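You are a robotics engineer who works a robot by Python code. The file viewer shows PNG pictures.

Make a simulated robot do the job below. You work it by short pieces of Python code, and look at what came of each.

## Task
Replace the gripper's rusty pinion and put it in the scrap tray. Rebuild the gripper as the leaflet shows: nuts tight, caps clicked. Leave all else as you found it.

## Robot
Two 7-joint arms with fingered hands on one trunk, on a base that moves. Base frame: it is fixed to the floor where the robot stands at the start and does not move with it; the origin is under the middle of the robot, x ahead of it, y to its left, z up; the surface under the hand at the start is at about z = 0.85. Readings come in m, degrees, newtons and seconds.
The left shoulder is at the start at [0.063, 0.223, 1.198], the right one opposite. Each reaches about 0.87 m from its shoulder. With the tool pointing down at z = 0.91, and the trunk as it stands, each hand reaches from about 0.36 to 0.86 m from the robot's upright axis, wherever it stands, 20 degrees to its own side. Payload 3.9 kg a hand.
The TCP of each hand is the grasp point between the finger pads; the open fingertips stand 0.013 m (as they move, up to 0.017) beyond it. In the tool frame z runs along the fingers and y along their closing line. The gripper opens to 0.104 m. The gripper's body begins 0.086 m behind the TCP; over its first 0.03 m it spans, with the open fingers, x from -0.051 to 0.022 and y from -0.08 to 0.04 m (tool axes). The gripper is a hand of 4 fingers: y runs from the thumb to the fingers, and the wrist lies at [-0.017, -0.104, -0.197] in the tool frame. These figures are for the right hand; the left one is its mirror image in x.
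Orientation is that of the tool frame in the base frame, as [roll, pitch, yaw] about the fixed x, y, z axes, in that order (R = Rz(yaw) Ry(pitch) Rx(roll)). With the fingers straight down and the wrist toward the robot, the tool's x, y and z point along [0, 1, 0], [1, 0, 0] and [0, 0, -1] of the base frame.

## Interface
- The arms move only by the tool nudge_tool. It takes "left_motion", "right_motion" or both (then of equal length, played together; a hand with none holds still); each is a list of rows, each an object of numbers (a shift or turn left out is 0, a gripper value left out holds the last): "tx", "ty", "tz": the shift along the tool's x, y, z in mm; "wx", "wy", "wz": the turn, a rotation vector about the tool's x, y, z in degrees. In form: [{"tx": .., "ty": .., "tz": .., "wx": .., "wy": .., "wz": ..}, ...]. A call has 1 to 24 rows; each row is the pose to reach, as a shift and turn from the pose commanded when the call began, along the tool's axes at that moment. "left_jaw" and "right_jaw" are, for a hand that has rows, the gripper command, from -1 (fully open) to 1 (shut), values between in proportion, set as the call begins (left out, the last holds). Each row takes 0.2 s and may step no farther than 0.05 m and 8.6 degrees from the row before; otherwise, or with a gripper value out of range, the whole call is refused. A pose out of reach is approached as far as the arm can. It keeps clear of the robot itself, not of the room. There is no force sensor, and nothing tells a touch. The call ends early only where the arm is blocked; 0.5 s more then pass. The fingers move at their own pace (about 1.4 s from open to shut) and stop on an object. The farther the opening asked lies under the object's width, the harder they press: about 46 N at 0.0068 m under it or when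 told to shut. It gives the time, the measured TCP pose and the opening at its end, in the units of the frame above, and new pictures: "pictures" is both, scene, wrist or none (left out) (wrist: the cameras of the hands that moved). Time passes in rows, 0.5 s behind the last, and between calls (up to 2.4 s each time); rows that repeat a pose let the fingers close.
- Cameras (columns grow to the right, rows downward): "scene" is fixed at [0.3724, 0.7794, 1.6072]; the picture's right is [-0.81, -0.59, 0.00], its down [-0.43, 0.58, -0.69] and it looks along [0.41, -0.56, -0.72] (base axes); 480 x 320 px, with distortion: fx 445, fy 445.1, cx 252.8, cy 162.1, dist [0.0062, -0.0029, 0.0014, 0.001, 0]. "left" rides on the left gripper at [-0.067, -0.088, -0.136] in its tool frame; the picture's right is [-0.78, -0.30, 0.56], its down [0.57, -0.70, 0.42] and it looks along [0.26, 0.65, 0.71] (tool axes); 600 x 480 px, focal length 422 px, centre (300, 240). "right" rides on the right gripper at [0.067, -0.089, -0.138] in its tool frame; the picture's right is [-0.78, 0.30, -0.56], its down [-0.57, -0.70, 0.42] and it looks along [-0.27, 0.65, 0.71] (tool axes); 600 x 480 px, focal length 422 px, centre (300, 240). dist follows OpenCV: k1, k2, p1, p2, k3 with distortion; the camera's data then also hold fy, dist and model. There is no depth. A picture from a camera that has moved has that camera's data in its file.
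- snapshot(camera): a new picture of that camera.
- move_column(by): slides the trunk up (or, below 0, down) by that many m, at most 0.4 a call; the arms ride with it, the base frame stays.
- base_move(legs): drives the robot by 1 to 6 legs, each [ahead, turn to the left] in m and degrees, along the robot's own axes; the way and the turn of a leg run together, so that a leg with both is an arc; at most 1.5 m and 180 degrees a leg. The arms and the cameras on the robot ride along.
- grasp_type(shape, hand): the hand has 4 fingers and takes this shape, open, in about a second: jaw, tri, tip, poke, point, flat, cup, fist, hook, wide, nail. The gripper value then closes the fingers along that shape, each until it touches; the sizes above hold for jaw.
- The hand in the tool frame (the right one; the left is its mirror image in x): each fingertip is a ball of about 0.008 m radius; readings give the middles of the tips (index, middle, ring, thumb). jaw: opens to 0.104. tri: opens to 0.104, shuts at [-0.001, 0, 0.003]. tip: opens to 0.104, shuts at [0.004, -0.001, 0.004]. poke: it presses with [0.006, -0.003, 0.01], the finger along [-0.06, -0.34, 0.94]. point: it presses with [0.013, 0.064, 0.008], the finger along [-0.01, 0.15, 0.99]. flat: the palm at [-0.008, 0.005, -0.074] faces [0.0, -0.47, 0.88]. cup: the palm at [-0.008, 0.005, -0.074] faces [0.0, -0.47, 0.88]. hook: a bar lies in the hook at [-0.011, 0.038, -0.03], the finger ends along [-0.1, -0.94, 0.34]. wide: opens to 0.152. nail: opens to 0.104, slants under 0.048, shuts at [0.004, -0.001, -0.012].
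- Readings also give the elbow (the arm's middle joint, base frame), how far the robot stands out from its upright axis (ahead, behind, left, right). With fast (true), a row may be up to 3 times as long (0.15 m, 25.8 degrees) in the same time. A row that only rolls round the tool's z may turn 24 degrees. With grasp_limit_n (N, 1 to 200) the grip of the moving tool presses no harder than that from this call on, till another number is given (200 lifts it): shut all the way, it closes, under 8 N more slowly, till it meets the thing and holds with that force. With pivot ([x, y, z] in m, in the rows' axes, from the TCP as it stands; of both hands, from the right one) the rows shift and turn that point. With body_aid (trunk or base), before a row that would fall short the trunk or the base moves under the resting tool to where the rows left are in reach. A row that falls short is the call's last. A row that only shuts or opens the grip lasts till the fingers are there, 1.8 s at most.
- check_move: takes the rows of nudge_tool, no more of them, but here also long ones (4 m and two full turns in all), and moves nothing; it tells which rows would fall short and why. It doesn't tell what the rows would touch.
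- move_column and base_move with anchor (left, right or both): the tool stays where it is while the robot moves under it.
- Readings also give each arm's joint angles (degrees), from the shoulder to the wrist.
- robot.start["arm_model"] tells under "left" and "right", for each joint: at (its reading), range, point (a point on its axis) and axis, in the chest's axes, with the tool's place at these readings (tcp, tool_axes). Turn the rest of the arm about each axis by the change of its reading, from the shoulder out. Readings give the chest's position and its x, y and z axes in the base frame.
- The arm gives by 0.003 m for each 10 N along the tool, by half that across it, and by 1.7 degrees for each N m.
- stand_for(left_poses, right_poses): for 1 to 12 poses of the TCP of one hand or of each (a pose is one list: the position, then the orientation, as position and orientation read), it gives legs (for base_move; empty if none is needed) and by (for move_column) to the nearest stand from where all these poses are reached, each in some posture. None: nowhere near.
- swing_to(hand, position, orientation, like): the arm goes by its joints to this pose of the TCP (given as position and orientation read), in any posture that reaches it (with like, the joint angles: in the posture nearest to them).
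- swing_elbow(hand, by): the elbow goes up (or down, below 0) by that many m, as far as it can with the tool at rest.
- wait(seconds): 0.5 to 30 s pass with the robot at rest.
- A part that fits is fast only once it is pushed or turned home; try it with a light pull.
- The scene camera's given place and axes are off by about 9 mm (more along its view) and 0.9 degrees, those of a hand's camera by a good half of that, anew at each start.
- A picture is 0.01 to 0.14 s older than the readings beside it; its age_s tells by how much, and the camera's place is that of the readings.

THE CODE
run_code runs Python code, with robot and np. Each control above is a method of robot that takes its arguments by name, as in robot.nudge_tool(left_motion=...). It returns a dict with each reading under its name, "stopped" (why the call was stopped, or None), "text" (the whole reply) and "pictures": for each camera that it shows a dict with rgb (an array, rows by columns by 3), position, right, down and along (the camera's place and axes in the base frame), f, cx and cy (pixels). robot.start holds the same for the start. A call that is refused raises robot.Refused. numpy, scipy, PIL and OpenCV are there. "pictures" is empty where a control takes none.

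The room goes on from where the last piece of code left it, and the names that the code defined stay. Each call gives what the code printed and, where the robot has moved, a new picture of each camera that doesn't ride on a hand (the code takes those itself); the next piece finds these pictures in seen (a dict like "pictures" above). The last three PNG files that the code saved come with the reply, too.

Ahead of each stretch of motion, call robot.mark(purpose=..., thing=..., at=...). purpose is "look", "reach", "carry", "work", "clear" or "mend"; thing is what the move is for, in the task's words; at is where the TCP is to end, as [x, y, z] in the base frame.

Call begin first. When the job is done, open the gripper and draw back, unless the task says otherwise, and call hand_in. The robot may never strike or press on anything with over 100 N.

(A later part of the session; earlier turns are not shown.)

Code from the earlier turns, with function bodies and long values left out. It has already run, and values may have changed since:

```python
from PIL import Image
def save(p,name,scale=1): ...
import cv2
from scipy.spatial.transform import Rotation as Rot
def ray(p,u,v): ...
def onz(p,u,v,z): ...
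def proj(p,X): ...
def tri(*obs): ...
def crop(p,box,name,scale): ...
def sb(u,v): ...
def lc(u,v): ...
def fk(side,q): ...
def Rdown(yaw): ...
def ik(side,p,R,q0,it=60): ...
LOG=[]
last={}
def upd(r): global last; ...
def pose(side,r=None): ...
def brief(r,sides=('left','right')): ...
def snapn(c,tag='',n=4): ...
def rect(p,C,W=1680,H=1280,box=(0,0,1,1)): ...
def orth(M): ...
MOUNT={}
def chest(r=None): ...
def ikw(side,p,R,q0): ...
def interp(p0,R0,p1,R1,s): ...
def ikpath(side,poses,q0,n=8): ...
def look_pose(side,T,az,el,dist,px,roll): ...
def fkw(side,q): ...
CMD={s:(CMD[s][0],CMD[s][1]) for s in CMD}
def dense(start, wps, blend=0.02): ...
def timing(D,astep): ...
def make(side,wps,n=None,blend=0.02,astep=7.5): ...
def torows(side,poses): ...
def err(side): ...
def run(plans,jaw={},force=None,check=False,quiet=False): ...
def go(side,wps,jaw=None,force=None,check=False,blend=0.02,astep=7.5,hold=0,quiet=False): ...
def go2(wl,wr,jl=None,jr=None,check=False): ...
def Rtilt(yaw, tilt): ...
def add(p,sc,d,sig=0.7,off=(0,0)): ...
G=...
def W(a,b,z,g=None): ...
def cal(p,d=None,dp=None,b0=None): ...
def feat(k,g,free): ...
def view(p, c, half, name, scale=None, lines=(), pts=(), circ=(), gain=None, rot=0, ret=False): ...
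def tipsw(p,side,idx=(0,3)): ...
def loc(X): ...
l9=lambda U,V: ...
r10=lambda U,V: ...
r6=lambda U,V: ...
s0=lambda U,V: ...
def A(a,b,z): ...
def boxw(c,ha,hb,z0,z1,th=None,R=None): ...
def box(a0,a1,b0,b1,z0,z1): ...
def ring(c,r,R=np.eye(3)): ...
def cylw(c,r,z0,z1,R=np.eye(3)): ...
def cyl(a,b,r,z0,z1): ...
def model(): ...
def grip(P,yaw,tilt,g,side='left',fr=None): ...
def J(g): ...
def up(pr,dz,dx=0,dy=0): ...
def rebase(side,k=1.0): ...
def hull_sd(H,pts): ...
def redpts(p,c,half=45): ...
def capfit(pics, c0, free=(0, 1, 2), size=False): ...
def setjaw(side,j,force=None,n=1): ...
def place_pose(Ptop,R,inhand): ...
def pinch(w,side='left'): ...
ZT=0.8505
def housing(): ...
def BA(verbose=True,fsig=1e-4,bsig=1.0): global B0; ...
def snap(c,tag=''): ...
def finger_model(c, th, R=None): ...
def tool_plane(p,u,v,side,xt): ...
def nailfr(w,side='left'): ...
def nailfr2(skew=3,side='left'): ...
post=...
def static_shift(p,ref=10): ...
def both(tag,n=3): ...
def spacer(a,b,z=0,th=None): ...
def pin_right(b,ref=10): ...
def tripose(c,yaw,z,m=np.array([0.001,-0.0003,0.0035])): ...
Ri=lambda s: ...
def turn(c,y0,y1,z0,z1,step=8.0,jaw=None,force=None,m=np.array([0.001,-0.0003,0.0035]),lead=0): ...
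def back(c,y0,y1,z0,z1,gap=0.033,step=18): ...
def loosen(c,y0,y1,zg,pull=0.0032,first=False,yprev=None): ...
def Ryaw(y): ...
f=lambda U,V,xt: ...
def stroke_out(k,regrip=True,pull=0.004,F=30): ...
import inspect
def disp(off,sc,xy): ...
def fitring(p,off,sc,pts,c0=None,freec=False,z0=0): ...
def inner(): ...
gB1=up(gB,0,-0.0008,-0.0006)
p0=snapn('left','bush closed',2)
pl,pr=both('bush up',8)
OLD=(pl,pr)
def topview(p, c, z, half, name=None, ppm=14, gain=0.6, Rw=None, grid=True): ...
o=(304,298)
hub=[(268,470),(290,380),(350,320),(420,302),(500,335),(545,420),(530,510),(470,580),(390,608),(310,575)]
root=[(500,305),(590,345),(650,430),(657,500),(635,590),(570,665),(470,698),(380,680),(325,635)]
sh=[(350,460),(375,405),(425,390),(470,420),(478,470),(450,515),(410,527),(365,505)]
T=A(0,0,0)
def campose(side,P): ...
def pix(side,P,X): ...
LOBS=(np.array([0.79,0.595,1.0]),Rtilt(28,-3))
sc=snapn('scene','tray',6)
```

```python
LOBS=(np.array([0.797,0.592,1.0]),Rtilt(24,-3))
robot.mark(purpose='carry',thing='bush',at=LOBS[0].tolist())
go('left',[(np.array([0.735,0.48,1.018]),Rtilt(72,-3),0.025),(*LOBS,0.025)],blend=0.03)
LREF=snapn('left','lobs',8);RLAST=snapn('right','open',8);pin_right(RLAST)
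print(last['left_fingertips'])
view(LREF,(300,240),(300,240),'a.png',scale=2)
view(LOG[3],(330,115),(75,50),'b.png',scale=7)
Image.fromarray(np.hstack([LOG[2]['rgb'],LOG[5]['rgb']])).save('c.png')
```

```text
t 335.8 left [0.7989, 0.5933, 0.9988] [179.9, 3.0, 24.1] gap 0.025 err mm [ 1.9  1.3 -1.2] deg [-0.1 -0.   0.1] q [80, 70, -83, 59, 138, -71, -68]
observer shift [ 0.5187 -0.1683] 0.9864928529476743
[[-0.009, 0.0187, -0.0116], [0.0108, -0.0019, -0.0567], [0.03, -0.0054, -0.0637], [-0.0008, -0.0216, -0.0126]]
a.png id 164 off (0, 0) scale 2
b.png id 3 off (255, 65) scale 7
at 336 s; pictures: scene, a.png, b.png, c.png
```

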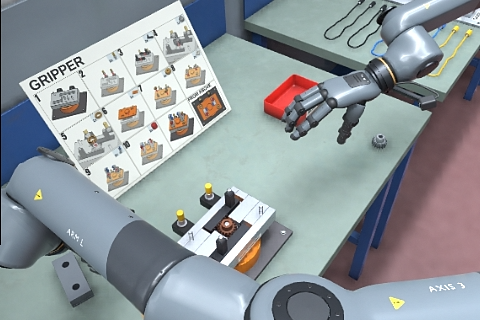

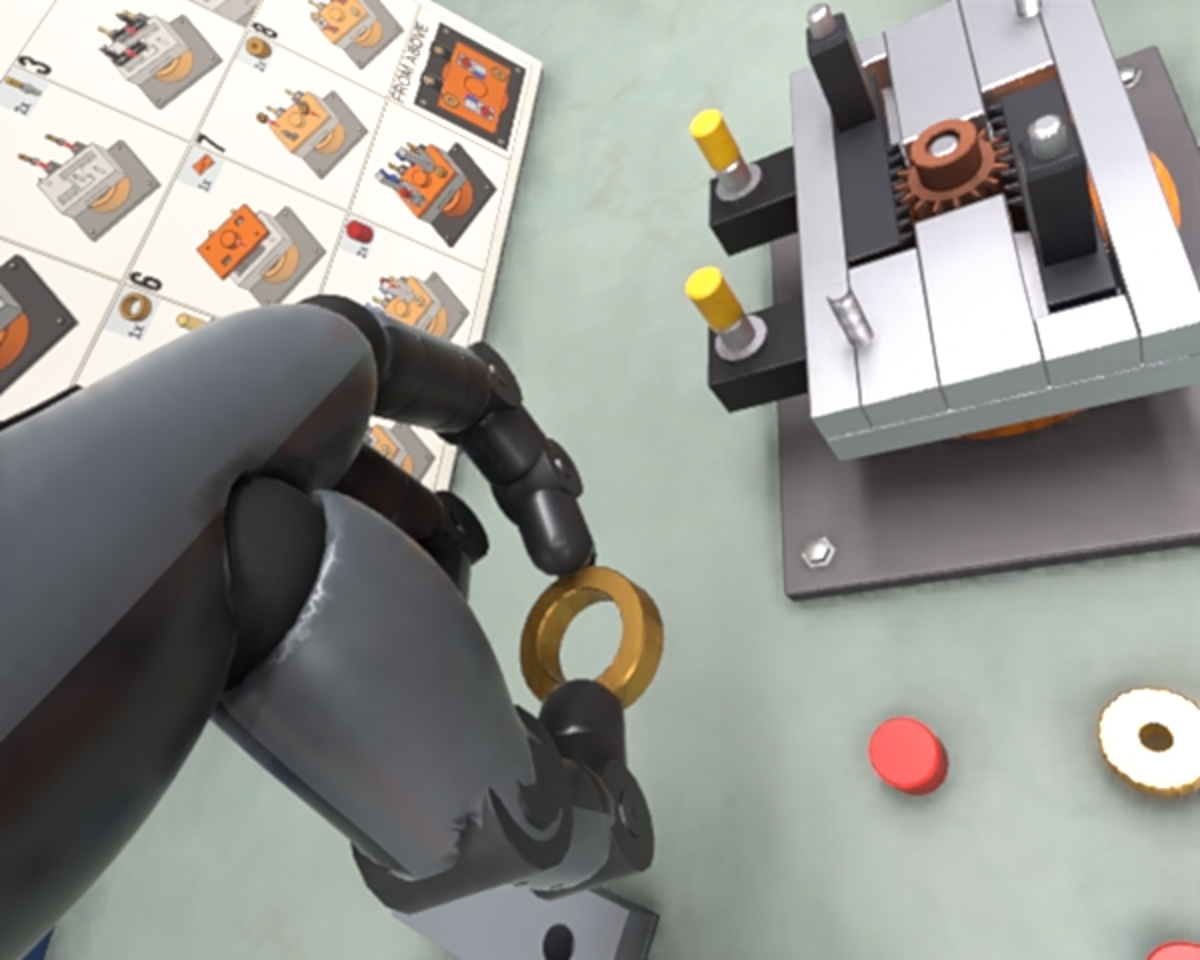

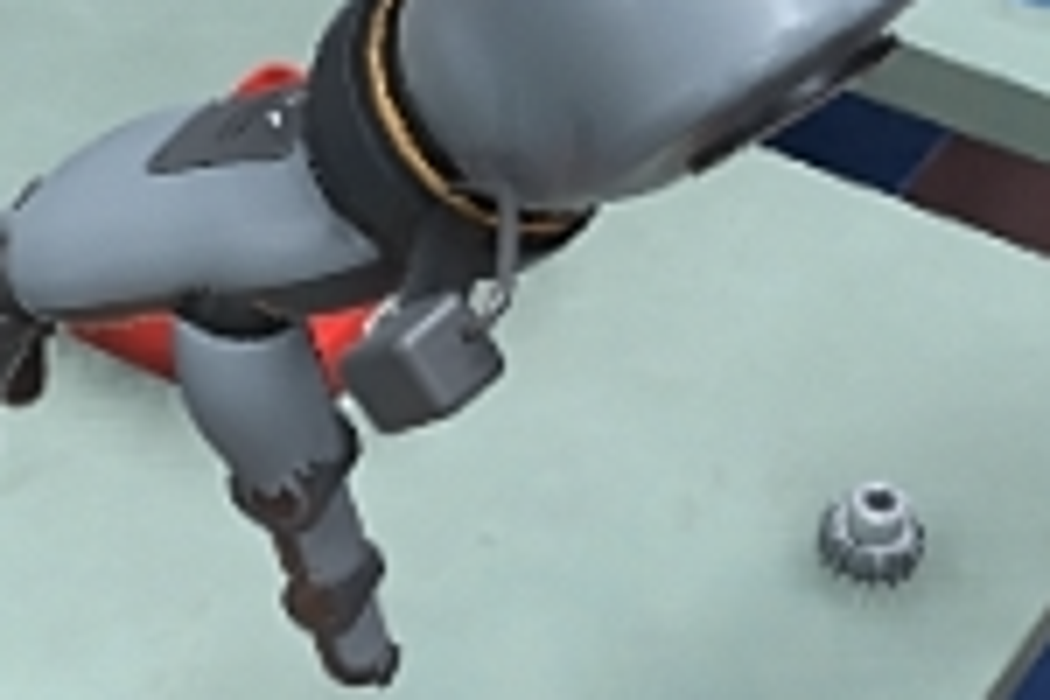

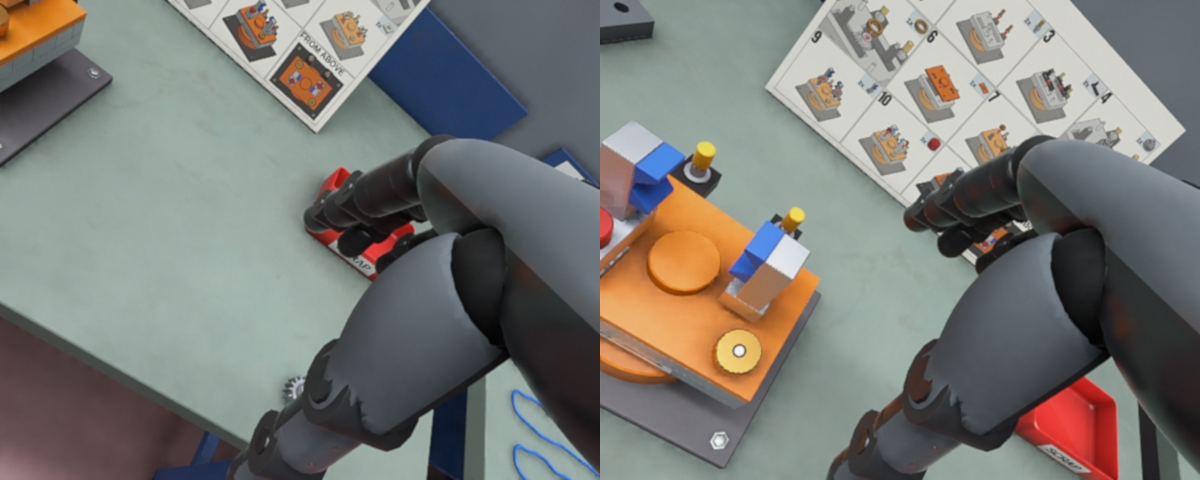

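```python
qs=cal(sc);o=(255,65)
NP=onz(qs,*disp(o,7,(880,500)),ZT+0.022);print('new pinion',NP)
print('tray bottom corner',onz(qs,*disp(o,7,(66,328)),ZT))
for h in (0.025,0.03,0.035,0.04): print(h,[onz(qs,*disp(o,7,xy),ZT+h).round(4) for xy in [(64,248),(275,62)]])
q5=cal(LOG[5])
for h in (0.03,): print([onz(q5,u,v,ZT+h).round(4) for u,v in [(512,400),(486,378)]])
print(tri((qs,*disp(o,7,(275,62))),(q5,513,400)))
view(LOG[0],(300,100),(50,40),'b.png',scale=10)
view(LOG[5],(470,420),(60,60),'c.png',scale=8)
view(LREF,A(0,0,0),70,'a.png',scale=7,gain=0.8,lines=inner()[2:]+post(-26,46.8)+post(27,-44)+cyl(33.7,60,4,-7.5,17))
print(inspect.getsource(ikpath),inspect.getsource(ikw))
```

```text
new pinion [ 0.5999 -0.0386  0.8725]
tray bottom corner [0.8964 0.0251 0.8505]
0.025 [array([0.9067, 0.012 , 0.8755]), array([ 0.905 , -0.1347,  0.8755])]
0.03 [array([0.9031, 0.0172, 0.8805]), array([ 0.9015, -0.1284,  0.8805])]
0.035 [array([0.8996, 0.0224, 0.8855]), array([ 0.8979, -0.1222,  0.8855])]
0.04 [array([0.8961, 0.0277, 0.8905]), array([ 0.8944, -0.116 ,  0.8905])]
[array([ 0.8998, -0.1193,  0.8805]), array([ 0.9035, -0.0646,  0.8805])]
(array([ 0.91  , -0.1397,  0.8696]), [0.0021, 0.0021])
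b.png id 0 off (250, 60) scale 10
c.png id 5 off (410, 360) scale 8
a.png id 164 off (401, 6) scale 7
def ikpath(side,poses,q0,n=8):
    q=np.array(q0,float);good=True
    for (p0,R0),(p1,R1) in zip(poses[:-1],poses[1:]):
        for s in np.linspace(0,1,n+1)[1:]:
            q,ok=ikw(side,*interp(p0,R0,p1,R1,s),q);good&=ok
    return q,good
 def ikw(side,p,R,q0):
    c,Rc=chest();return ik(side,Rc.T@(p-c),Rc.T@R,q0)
at 336 s; pictures: b.png, c.png, a.png
```

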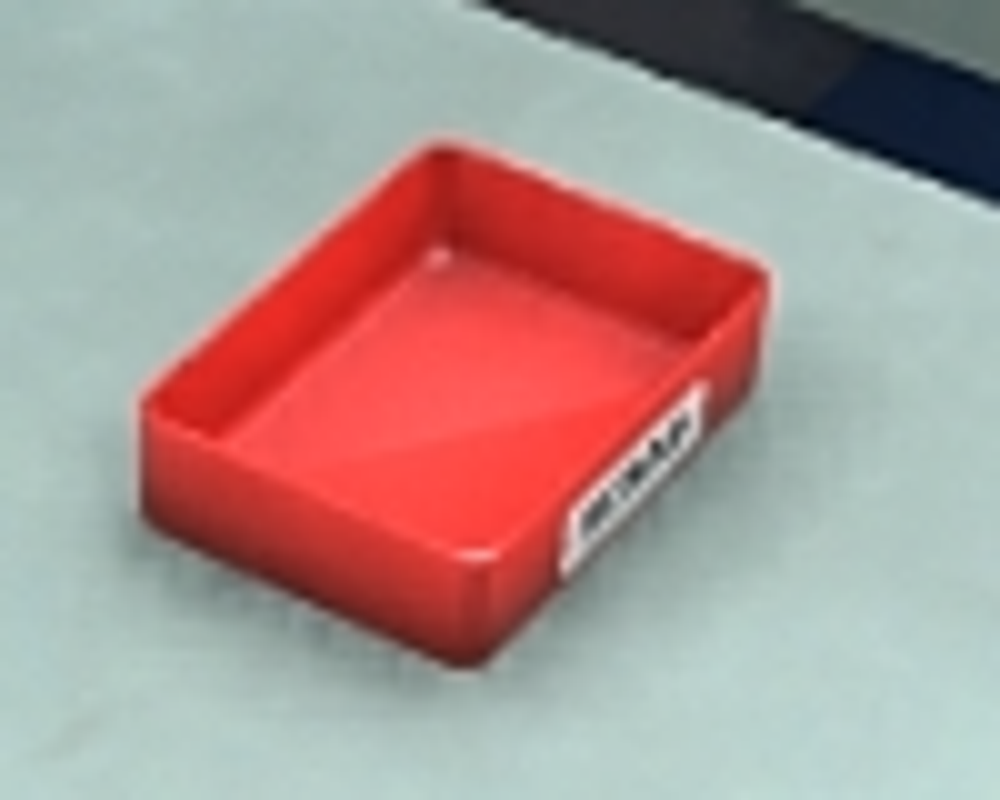

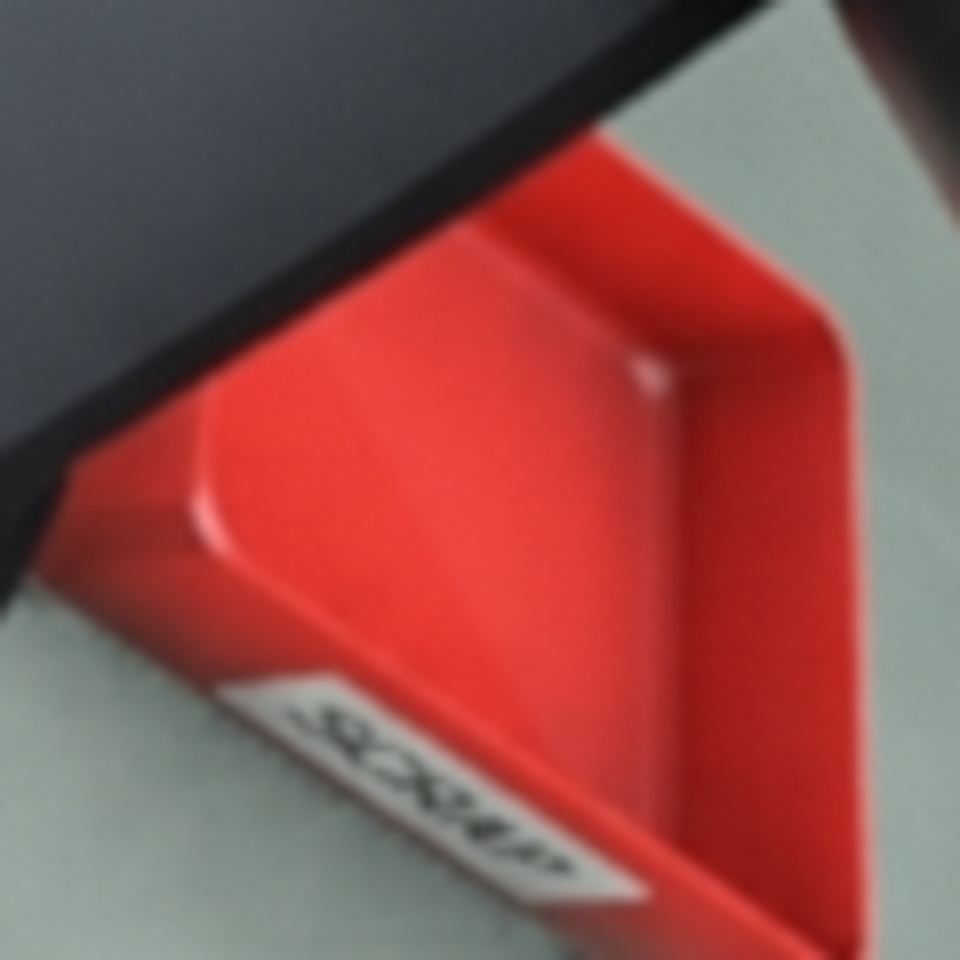

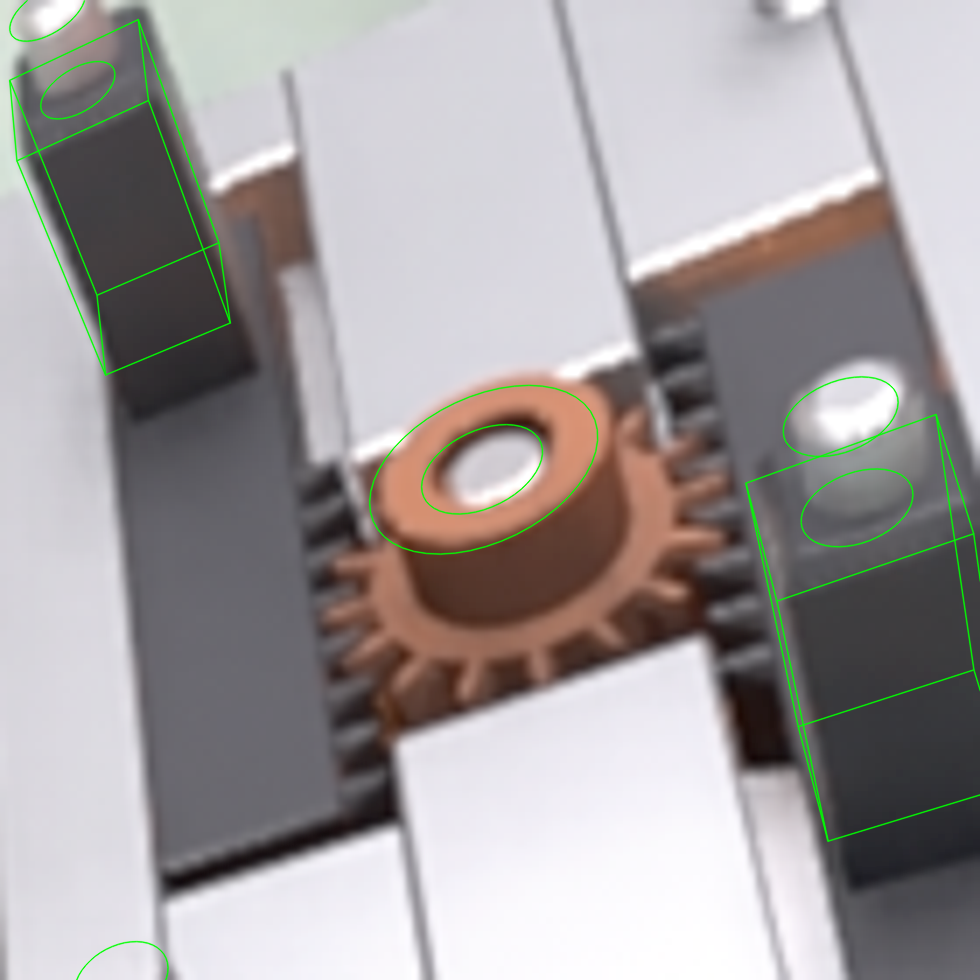

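```python
q0=cal(LOG[0]);o=(250,60)
cs=np.array([onz(q0,*disp(o,10,xy),ZT+0.035) for xy in [(135,405),(440,132),(778,270),(485,565)]]);print(cs.round(4),cs.mean(0),onz(q0,*disp(o,10,(470,672)),ZT))
TRAY=cs.mean(0)
MP=np.array([-0.002,0.0003,0.0035])
def rpose(c,yaw,z): return tripose(c,yaw,z,MP)
zP=G['zc']+0.0012
print(pose('right'),CMD['right'],last['right_joint angles'],last['right_elbow'])
for yaw in (90,105,120):
    route=[rpose(T,yaw,zP+0.07),rpose(T,yaw,zP),rpose(T,yaw,zP+0.07),rpose(TRAY,yaw,0.97),rpose(TRAY,yaw,0.875),rpose(TRAY,yaw,0.95),rpose(NP,yaw,0.94),rpose(NP,yaw,0.871),rpose(NP,yaw,0.95),rpose(T,yaw,zP+0.07),rpose(T,yaw,zP)]
    run({'right':route},check=True)
    q=np.array(last['right_joint angles'],float);P=CMD['right']
    for w in route:
        q,ok=ikpath('right',[P,w],q);P=w;print('   ',ok,np.round(q).astype(int).tolist())
```

```text
[[ 0.9009  0.0236  0.8855]
 [ 0.9003 -0.1245  0.8855]
 [ 0.7929 -0.1226  0.8855]
 [ 0.7934  0.0258  0.8855]] [ 0.8469 -0.0494  0.8855] [0.7942 0.0273 0.8505]
(array([0.6454, 0.2136, 1.0432]), array([[-0.813 ,  0.5082,  0.2844],
       [ 0.582 ,  0.7251,  0.3681],
       [-0.0192,  0.4648, -0.8852]])) (array([0.646 , 0.2139, 1.0436]), array([[-0.8138,  0.5053,  0.2871],
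       [ 0.5808,  0.7245,  0.3712],
       [-0.0205,  0.4688, -0.8831]])) [76.8, 79.7, -79.2, 122.7, -108.4, 14.0, -157.8] [0.4082, -0.2415, 1.2585]
[11] every row is in reach
right fingertips at the last pose, as now bent (base frame): [[0.769, 0.431, 0.942], [0.77, 0.408, 0.941], [0.77, 0.384, 0.945], [0.65, 0.419, 0.944]]
    True [90, 10, -66, 67, -130, 85, -106]
    True [85, 8, -71, 65, -134, 80, -103]
    True [90, 10, -66, 67, -130, 85, -106]
    True [64, 68, -61, 77, -108, 54, -152]
    True [58, 62, -64, 72, -113, 45, -150]
    True [63, 67, -62, 76, -109, 52, -151]
    True [50, 105, -61, 133, -120, 47, -118]
    True [44, 97, -65, 130, -135, 46, -110]
    True [51, 106, -60, 134, -118, 48, -119]
    True [87, 9, -61, 67, -135, 88, -108]
    True [81, 7, -66, 66, -139, 82, -106]
[11] right hand would fall short: row 4, 5, 6 (row 4: joint 7 at its end (1 is at the shoulder); short by 0.015 m and 0.0 degrees; another posture of the arm reaches the last pose; with body_aid the robot looks for a place from which the rows are in reach)
right fingertips at the last pose, as now bent (base frame): [[0.763, 0.446, 0.942], [0.77, 0.424, 0.941], [0.777, 0.401, 0.945], [0.652, 0.403, 0.944]]
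    True [91, 16, -70, 71, -123, 74, -118]
    True [86, 13, -74, 69, -127, 69, -115]
    True [91, 16, -70, 71, -123, 74, -118]
    False [73, 71, -78, 76, -90, 43, -169]
    False [73, 66, -93, 70, -86, 29, -169]
    False [72, 70, -79, 75, -90, 40, -169]
    False [66, 108, -82, 130, -109, 34, -143]
    True [60, 100, -85, 126, -126, 31, -130]
    True [67, 110, -82, 130, -107, 34, -145]
    True [93, 16, -72, 71, -121, 73, -117]
    True [88, 13, -76, 69, -125, 68, -114]
[11] right hand would fall short: row 4, 5, 6, 7, 9 (row 4: joint 7 at its end (1 is at the shoulder); short by 0.142 m and 0.0 degrees; another posture of the arm reaches the last pose; with body_aid the robot looks for a place from which the rows are in reach)
right fingertips at the last pose, as now bent (base frame): [[0.754, 0.458, 0.942], [0.767, 0.439, 0.941], [0.779, 0.418, 0.945], [0.657, 0.389, 0.944]]
    True [92, 20, -74, 72, -113, 63, -133]
    True [87, 17, -78, 70, -119, 58, -130]
    True [92, 20, -74, 72, -113, 63, -133]
    False [67, 75, -71, 80, -92, 42, -169]
    False [65, 68, -80, 77, -97, 31, -169]
    False [70, 74, -78, 80, -91, 38, -169]
    False [121, 106, -144, 125, -96, 24, -169]
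    False [108, 94, -143, 119, -101, 10, -163]
    False [123, 107, -144, 126, -96, 26, -169]
    True [116, 19, -106, 71, -82, 42, -130]
    True [111, 14, -111, 69, -88, 36, -124]
at 336 s; pictures: scene
```

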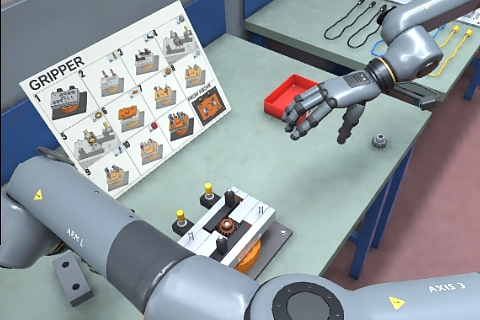

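```python
robot.mark(purpose='reach',thing='rusty pinion',at=rpose(T,90+G['th'],zP)[0].tolist())
upd(robot.grasp_type(shape='tri',hand='right'))
gP=rpose(T,90+G['th'],zP)
go('right',[(np.array([0.70,0.385,1.03]),interp(*CMD['right'],*gP,0.92)[1],0.03),(*up(gP,0.05),0.02)],jaw=J(0.034),blend=0.025)
def both2(tag,n=3):
    a,b=snapn('left',tag,n),snapn('right',tag,n)
    if np.linalg.norm(a['position']-LREF['position'])<0.004:
        for k in('position','right','down','along'): a[k]=LREF[k]
        try:
            g=lambda p:cv2.cvtColor(p['rgb'],cv2.COLOR_RGB2GRAY).astype(np.float32)[150:310,385:600]
            W=np.eye(2,3,dtype=np.float32);cc,W=cv2.findTransformECC(g(LREF),g(a),W,cv2.MOTION_TRANSLATION,(3,100,1e-5),None,3);sh=W[:,2]
        except Exception as e: sh=np.zeros(2);cc=0
        a['cx']=300+1.2+float(sh[0]);a['cy']=240-1.3+float(sh[1]);print('left obs shift',sh.round(2),round(cc,3))
    return a,b
pl,pr=both2('old pinion above',4)
print(last['right_fingertips'],[loc(t[0]) for t in tipsw(pr,'right',(0,1,3))])
def pinm(c=None,dz=0):
    c=A(0,0,0) if c is None else c
    return [ring(c+[0,0,0.0028+dz],10.2),ring(c+[0,0,0.0028+dz],5.5),ring(c+[0,0,-0.0092+dz],13.8)]
view(pr,A(0,0,5),100,'a.png',scale=5,gain=0.7,lines=pinm(),circ=tipsw(pr,'right',(0,1,3)))
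view(pl,(470,100),(130,100),'b.png',scale=4,gain=0.7,lines=pinm(),circ=tipsw(pr,'right',(0,1,3)))
```

```text
t 339.4 right [0.7097, 0.4202, 0.9949] [-179.9, 0.3, 89.5] gap 0.0354 err mm [-1.   1.  -0.5] deg [-0.3  0.1  0.1] q [90, 9, -70, 66, -129, 83, -104]
left obs shift [-1.03 -0.1 ] 0.984
[[0.0091, 0.0253, 0.0037], [-0.011, 0.0249, 0.0039], [-0.0299, -0.0077, -0.0548], [-0.0005, -0.0268, 0.0032]] [array([24. , 12.2, 50.4]), array([23.6, -7.9, 50.3]), array([-28.1,   2.5,  51.1])]
a.png id 167 off (156, 250) scale 5
b.png id 166 off (340, 0) scale 4
at 339 s; pictures: scene, a.png, b.png
```

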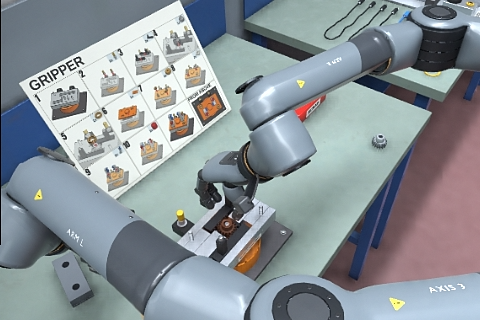

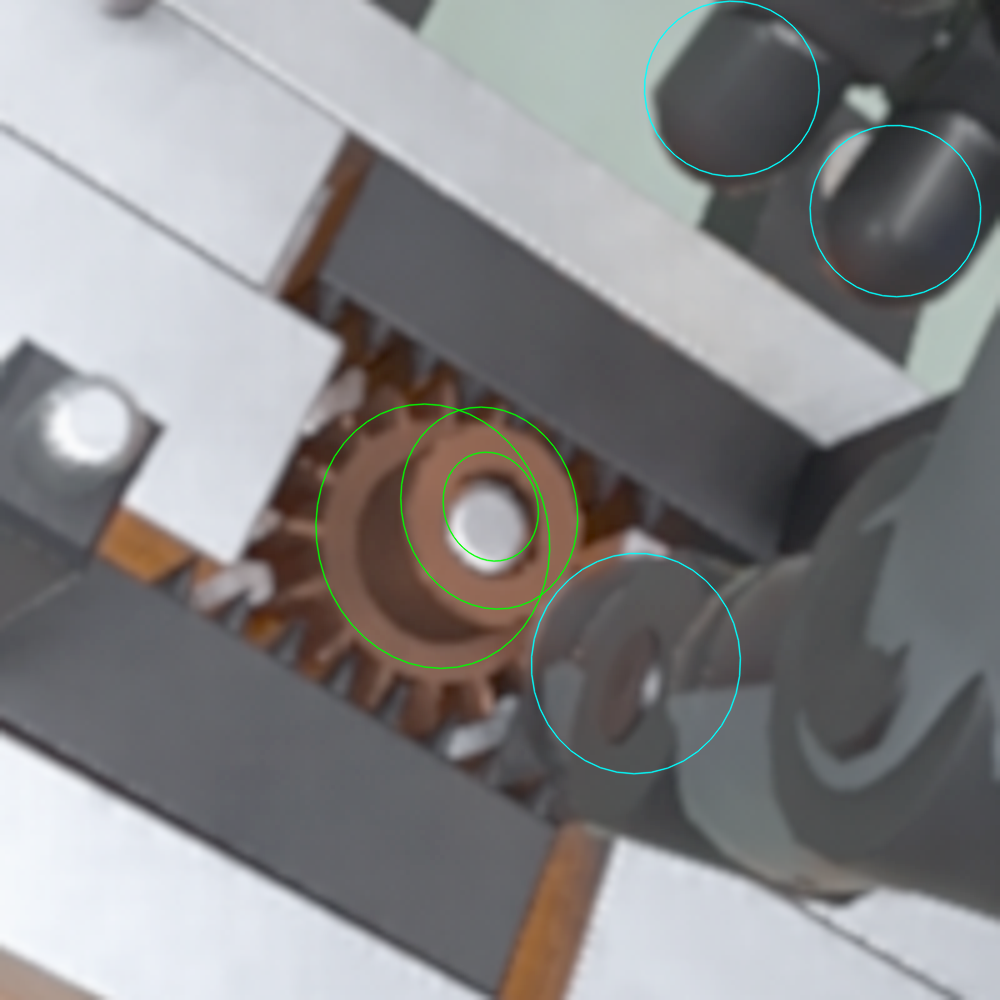

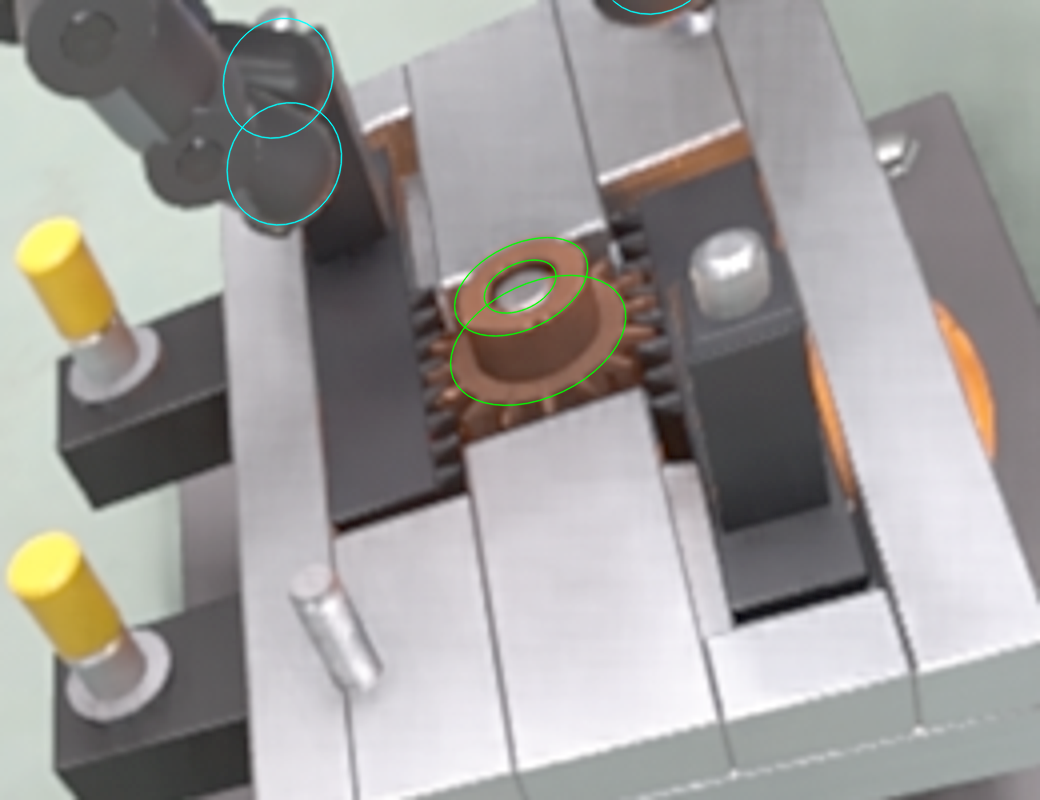

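```python
gP1=up(gP,0.0005,0,-0.0022)
robot.mark(purpose='reach',thing='rusty pinion',at=gP1[0].tolist())
go('right',[(*up(gP1,0.015),0.012),(*gP1,0.005)],blend=0.003)
pl,pr=both2('old pinion open',4)
print(last['right_fingertips'],[loc(t[0]) for t in tipsw(pr,'right',(0,1,3))])
view(pr,A(0,0,0),80,'a.png',scale=6,gain=0.7,lines=pinm(),circ=tipsw(pr,'right',(0,1,3)))
view(pl,A(0,0,0),62,'b.png',scale=8,gain=0.7,lines=pinm(),circ=tipsw(pr,'right',(0,1,3)))
```

```text
t 341.3 right [0.7099, 0.4183, 0.9476] [179.9, 0.1, 89.5] gap 0.0354 err mm [-0.8  1.3  1.7] deg [-0.1 -0.1  0.1] q [85, 8, -72, 65, -134, 80, -102]
left obs shift [-1.71  0.78] 0.99
[[0.0091, 0.0253, 0.0037], [-0.011, 0.0249, 0.0039], [-0.0299, -0.0077, -0.0548], [-0.0005, -0.0268, 0.0032]] [array([24.2, 10.3,  3.2]), array([23.8, -9.8,  3.1]), array([-27.9,   0.6,   3.7])]
a.png id 169 off (217, 244) scale 6
b.png id 168 off (408, 14) scale 8
at 341 s; pictures: scene, a.png, b.png
```

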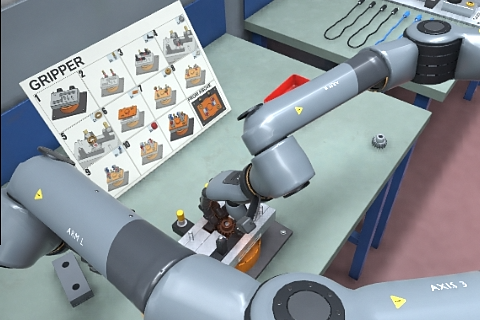

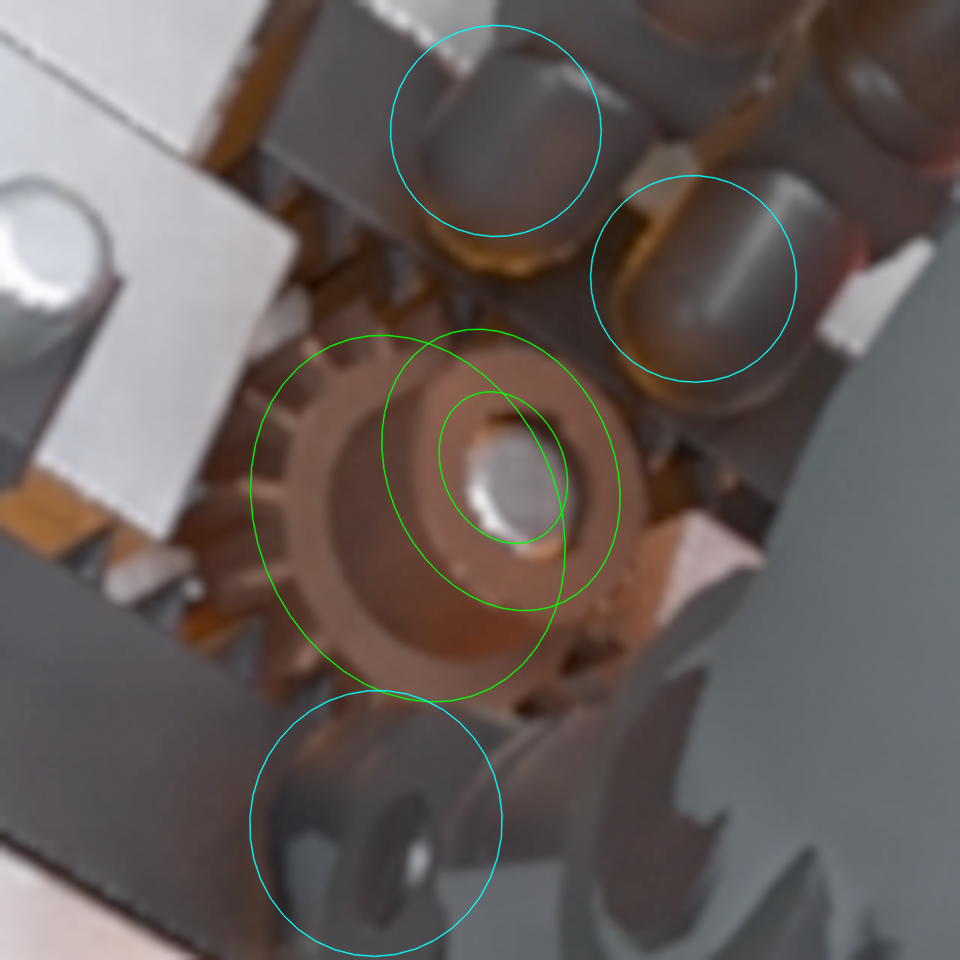

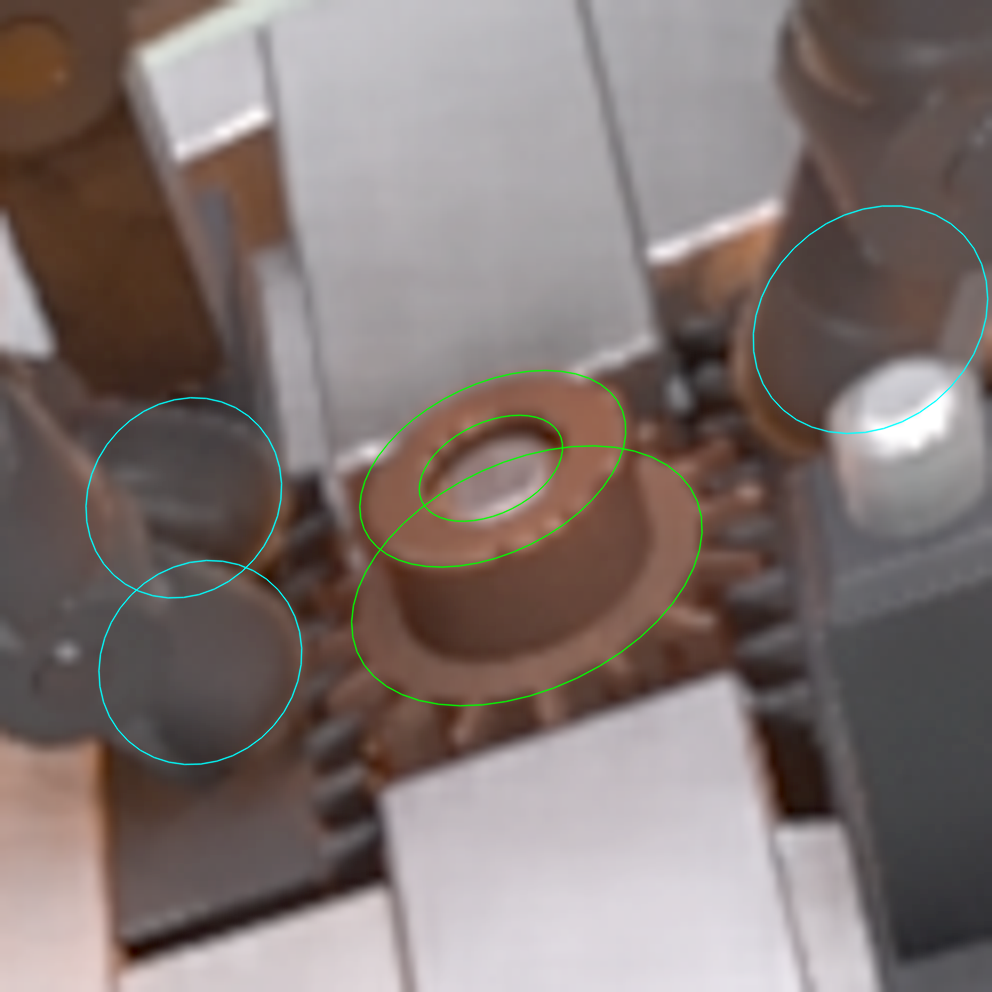

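```python
qa=cal(LOG[166]);qb=cal(LOG[167]);qc=cal(LOG[154]);qd=cal(LREF)
for nm,a,b,c in [('rack outer',(165,872),(372,152),(232,345)),('rack inner',(340,805),(322,275),(275,450)),('block',(392,740),(342,345),(328,472)),('hub',(487,462),(494,522),(470,485))]:
    X,e=tri((qd,*disp((401,6),7,a)),(qb,*disp((156,250),5,b)),(qc,*disp((267,263),5,c)));print(nm,loc(X),e)
    X,e=tri((qd,*disp((401,6),7,a)),(qb,*disp((156,250),5,b)));print('   ',loc(X),e)
print(fitring(LOG[167],(156,250),5,[(410,510),(430,450),(490,422),(550,455),(580,530),(560,600),(510,625),(440,590)],freec=True,z0=2.8))
print(fitring(LOG[169],(217,244),6,[(412,440),(440,370),(505,343),(590,385),(640,470),(645,540),(610,600),(545,622),(470,580),(425,510)],freec=True,z0=2.8))
print(loc(LOG[167]['poses']['right'][0]),loc(LOG[169]['poses']['right'][0]))
pl8=snapn('left','x',8);pl8.update({k:pl[k] for k in('position','right','down','along','cx','cy')})
view(pl8,A(22,5,-2),30,'b.png',scale=16,gain=0.5)
```

```text
rack outer [34.4 25.9 -7.5] [0.0002, 0.0008, 0.0006]
    [34.6 25.2 -8.6] [0.0003, 0.0003]
rack inner [18.2 24.6 -7.4] [0.0004, 0.0011, 0.0013]
    [18.1 23.9 -8.8] [0.0002, 0.0002]
block [12.6 19.  -7.3] [0.0002, 0.0011, 0.0012]
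    [12.5 18.3 -8.6] [0.0003, 0.0003]
hub [-0.7 -0.3  3.4] [0.0003, 0.001, 0.0008]
    [-0.7 -1.5  1.8] [0.0002, 0.0002]
(array([ 0.  ,  9.99, -1.12, -1.33]), array([-0.1,  0.1,  0.2, -0.2, -0.2,  0.2,  0.2, -0.3]))
(array([ 0.  , 10.06,  0.44, -2.48]), array([ 0.2,  0.2,  0.1, -0.3, -0.1,  0.2,  0. ,  0.1, -0.2, -0.2]))
[-1.3  3.  54.2] [-1.1  1.1  6.9]
b.png id 170 off (408, 66) scale 16
at 341 s; pictures: b.png
```

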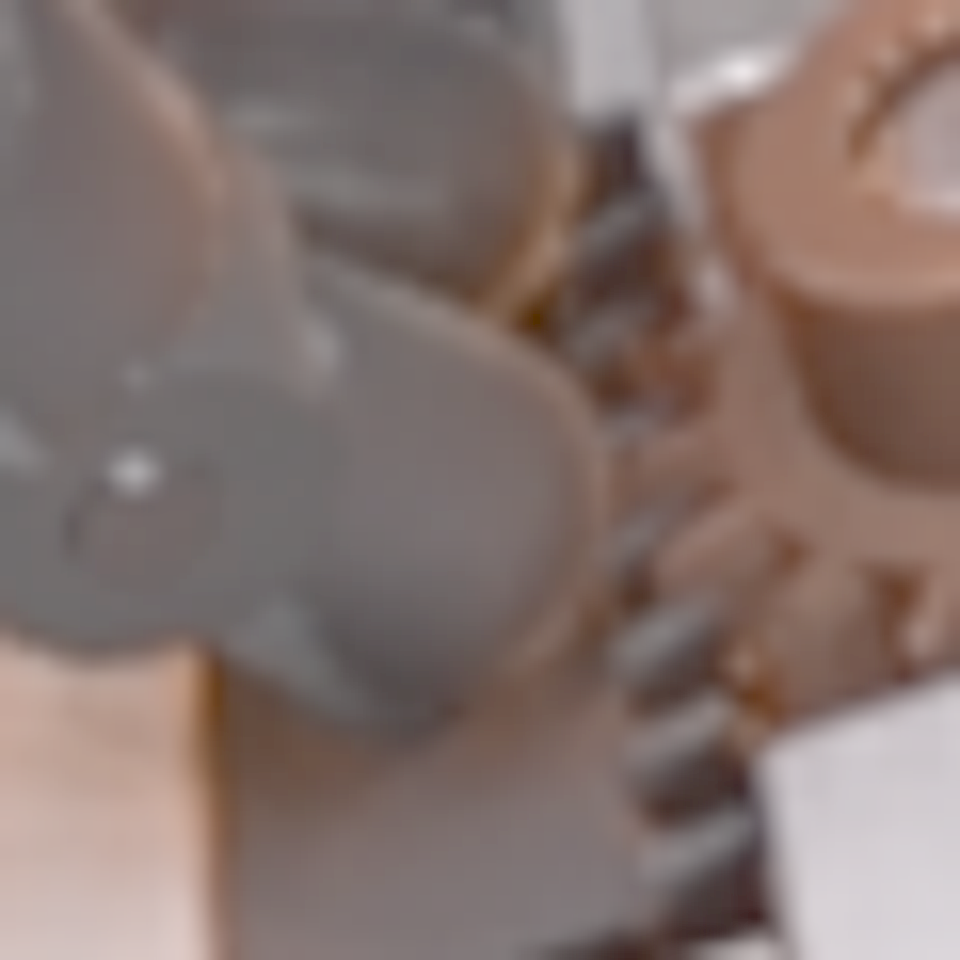

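```python
setjaw('right',1,force=25,n=3)
pl,pr=both2('old pinion closed',3);PIN_REF=(pl,pr,gP1)
print(last['right_fingertips'],[loc(t[0]) for t in tipsw(pr,'right',(0,1,3))])
a=view(pr,(297,324),80,'a.png',scale=4,gain=0.7,ret=True);c=view(pl,A(0,0,0),64,'b.png',scale=5,gain=0.7,lines=pinm(),ret=True)
robot.mark(purpose='carry',thing='rusty pinion',at=up(gP1,0.006)[0].tolist())
go('right',[(*up(gP1,0.007),0.0025)])
pl,pr=both2('old pinion lifting',3)
print(last['right_fingertips'],[loc(t[0]) for t in tipsw(pr,'right',(0,1,3))])
b=view(pr,(297,324),80,'a.png',scale=4,gain=0.7,ret=True);d=view(pl,A(0,0,0),64,'b.png',scale=5,gain=0.7,lines=pinm(),ret=True)
Image.fromarray(np.hstack([a,b])).save('a.png');Image.fromarray(np.hstack([c,d])).save('b.png')
```

```text
t 343.6 right [0.7078, 0.4172, 0.947] [179.8, 0.2, 89.5] gap 0.0101 err mm [-2.9  0.2  1.1] deg [-0.2 -0.2  0.1] q [85, 8, -72, 65, -134, 80, -102]
  tips [0.0078, 0.0157, 0.0045] [-0.0003, -0.0121, 0.0035]
left obs shift [-2.27  1.6 ] 0.988
[[0.0078, 0.0157, 0.0045], [-0.0106, 0.0124, 0.0028], [-0.03, -0.0065, -0.0592], [-0.0003, -0.0121, 0.0035]] [array([12.5,  7.8,  1.8]), array([  9.3, -10.6,   3.6]), array([-15.3,  -0.3,   2.8])]
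a.png id 172 off (217, 244) scale 4
b.png id 171 off (406, 13) scale 5
t 344.5 right [0.7072, 0.4168, 0.9511] [-179.9, 0.3, 89.5] gap 0.0099 err mm [-3.5 -0.2 -1.8] deg [-0.3  0.1  0.1] q [86, 8, -72, 66, -133, 80, -102]
left obs shift [-1.36  0.66] 0.989
[[0.0083, 0.0163, 0.0039], [-0.0106, 0.0124, 0.0028], [-0.0295, -0.0047, -0.0644], [-0.0003, -0.0121, 0.0035]] [array([12.5,  7.9,  6.4]), array([  8.7, -11. ,   7.6]), array([-15.9,  -0.7,   6.9])]
a.png id 174 off (217, 244) scale 4
b.png id 173 off (407, 12) scale 5
at 345 s; pictures: scene, a.png, b.png
```

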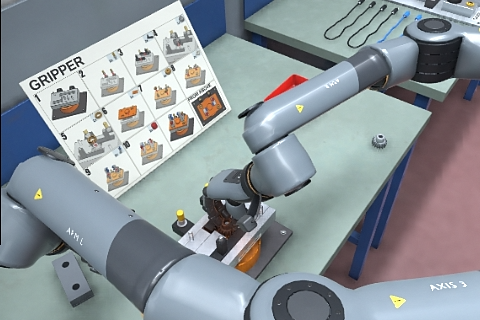

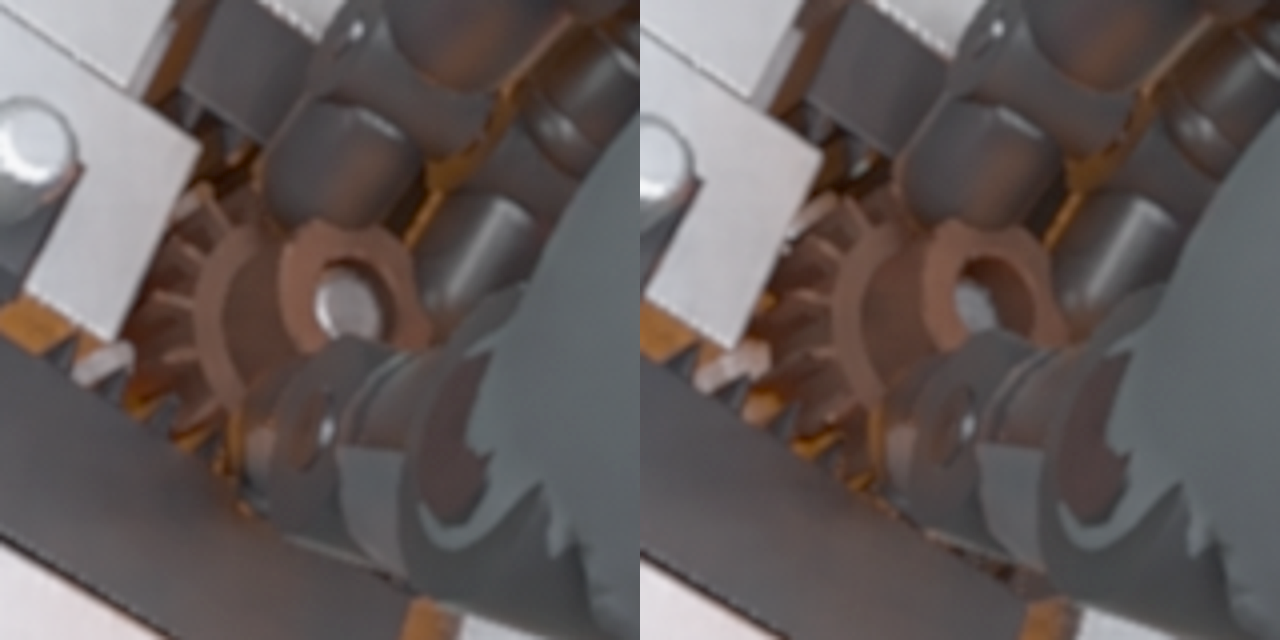

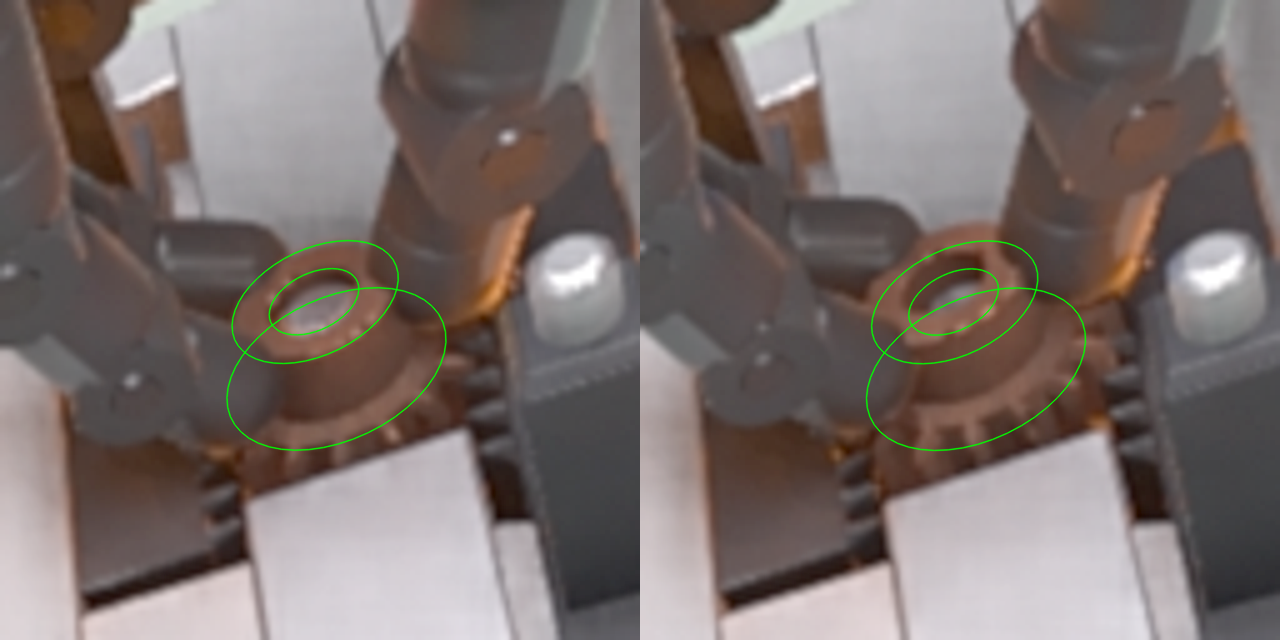

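```python
gP2=up(gP1,0,-0.0022,-0.0004)
robot.mark(purpose='carry',thing='rusty pinion',at=up(gP2,0.07)[0].tolist())
go('right',[(*up(gP2,0.010),0.003),(*up(gP2,0.026),0.004),(*up(gP2,0.07),0.012)],blend=0.001)
pl,pr=both2('old pinion up',6);EMPTY=(pl,pr)
print(last['right_fingertips'],[loc(t[0]) for t in tipsw(pr,'right',(0,1,3))])
view(pr,(265,345),100,'a.png',scale=5,gain=0.7)
view(pl,A(0,0,10),(80,70),'b.png',scale=6,gain=0.7)
topview(pr,A(0,0,0),A(0,0,-9.2)[2],35,'c.png');
```

```text
t 346.9 right [0.7075, 0.4169, 1.0157] [-180.0, 0.2, 89.4] gap 0.0103 err mm [-1.   0.3 -0.2] deg [-0.2  0.   0. ] q [91, 11, -68, 68, -129, 85, -104]
left obs shift [-1.17 -0.38] 0.978
[[0.0083, 0.0163, 0.0039], [-0.0106, 0.0124, 0.0028], [-0.0303, -0.0038, -0.0643], [0.0001, -0.0112, 0.0023]] [array([12.8,  8. , 71.1]), array([  8.9, -10.9,  72.2]), array([-14.7,  -0.2,  72.7])]
a.png id 176 off (165, 245) scale 5
b.png id 175 off (387, -7) scale 6
at 347 s; pictures: scene, a.png, b.png, c.png
```

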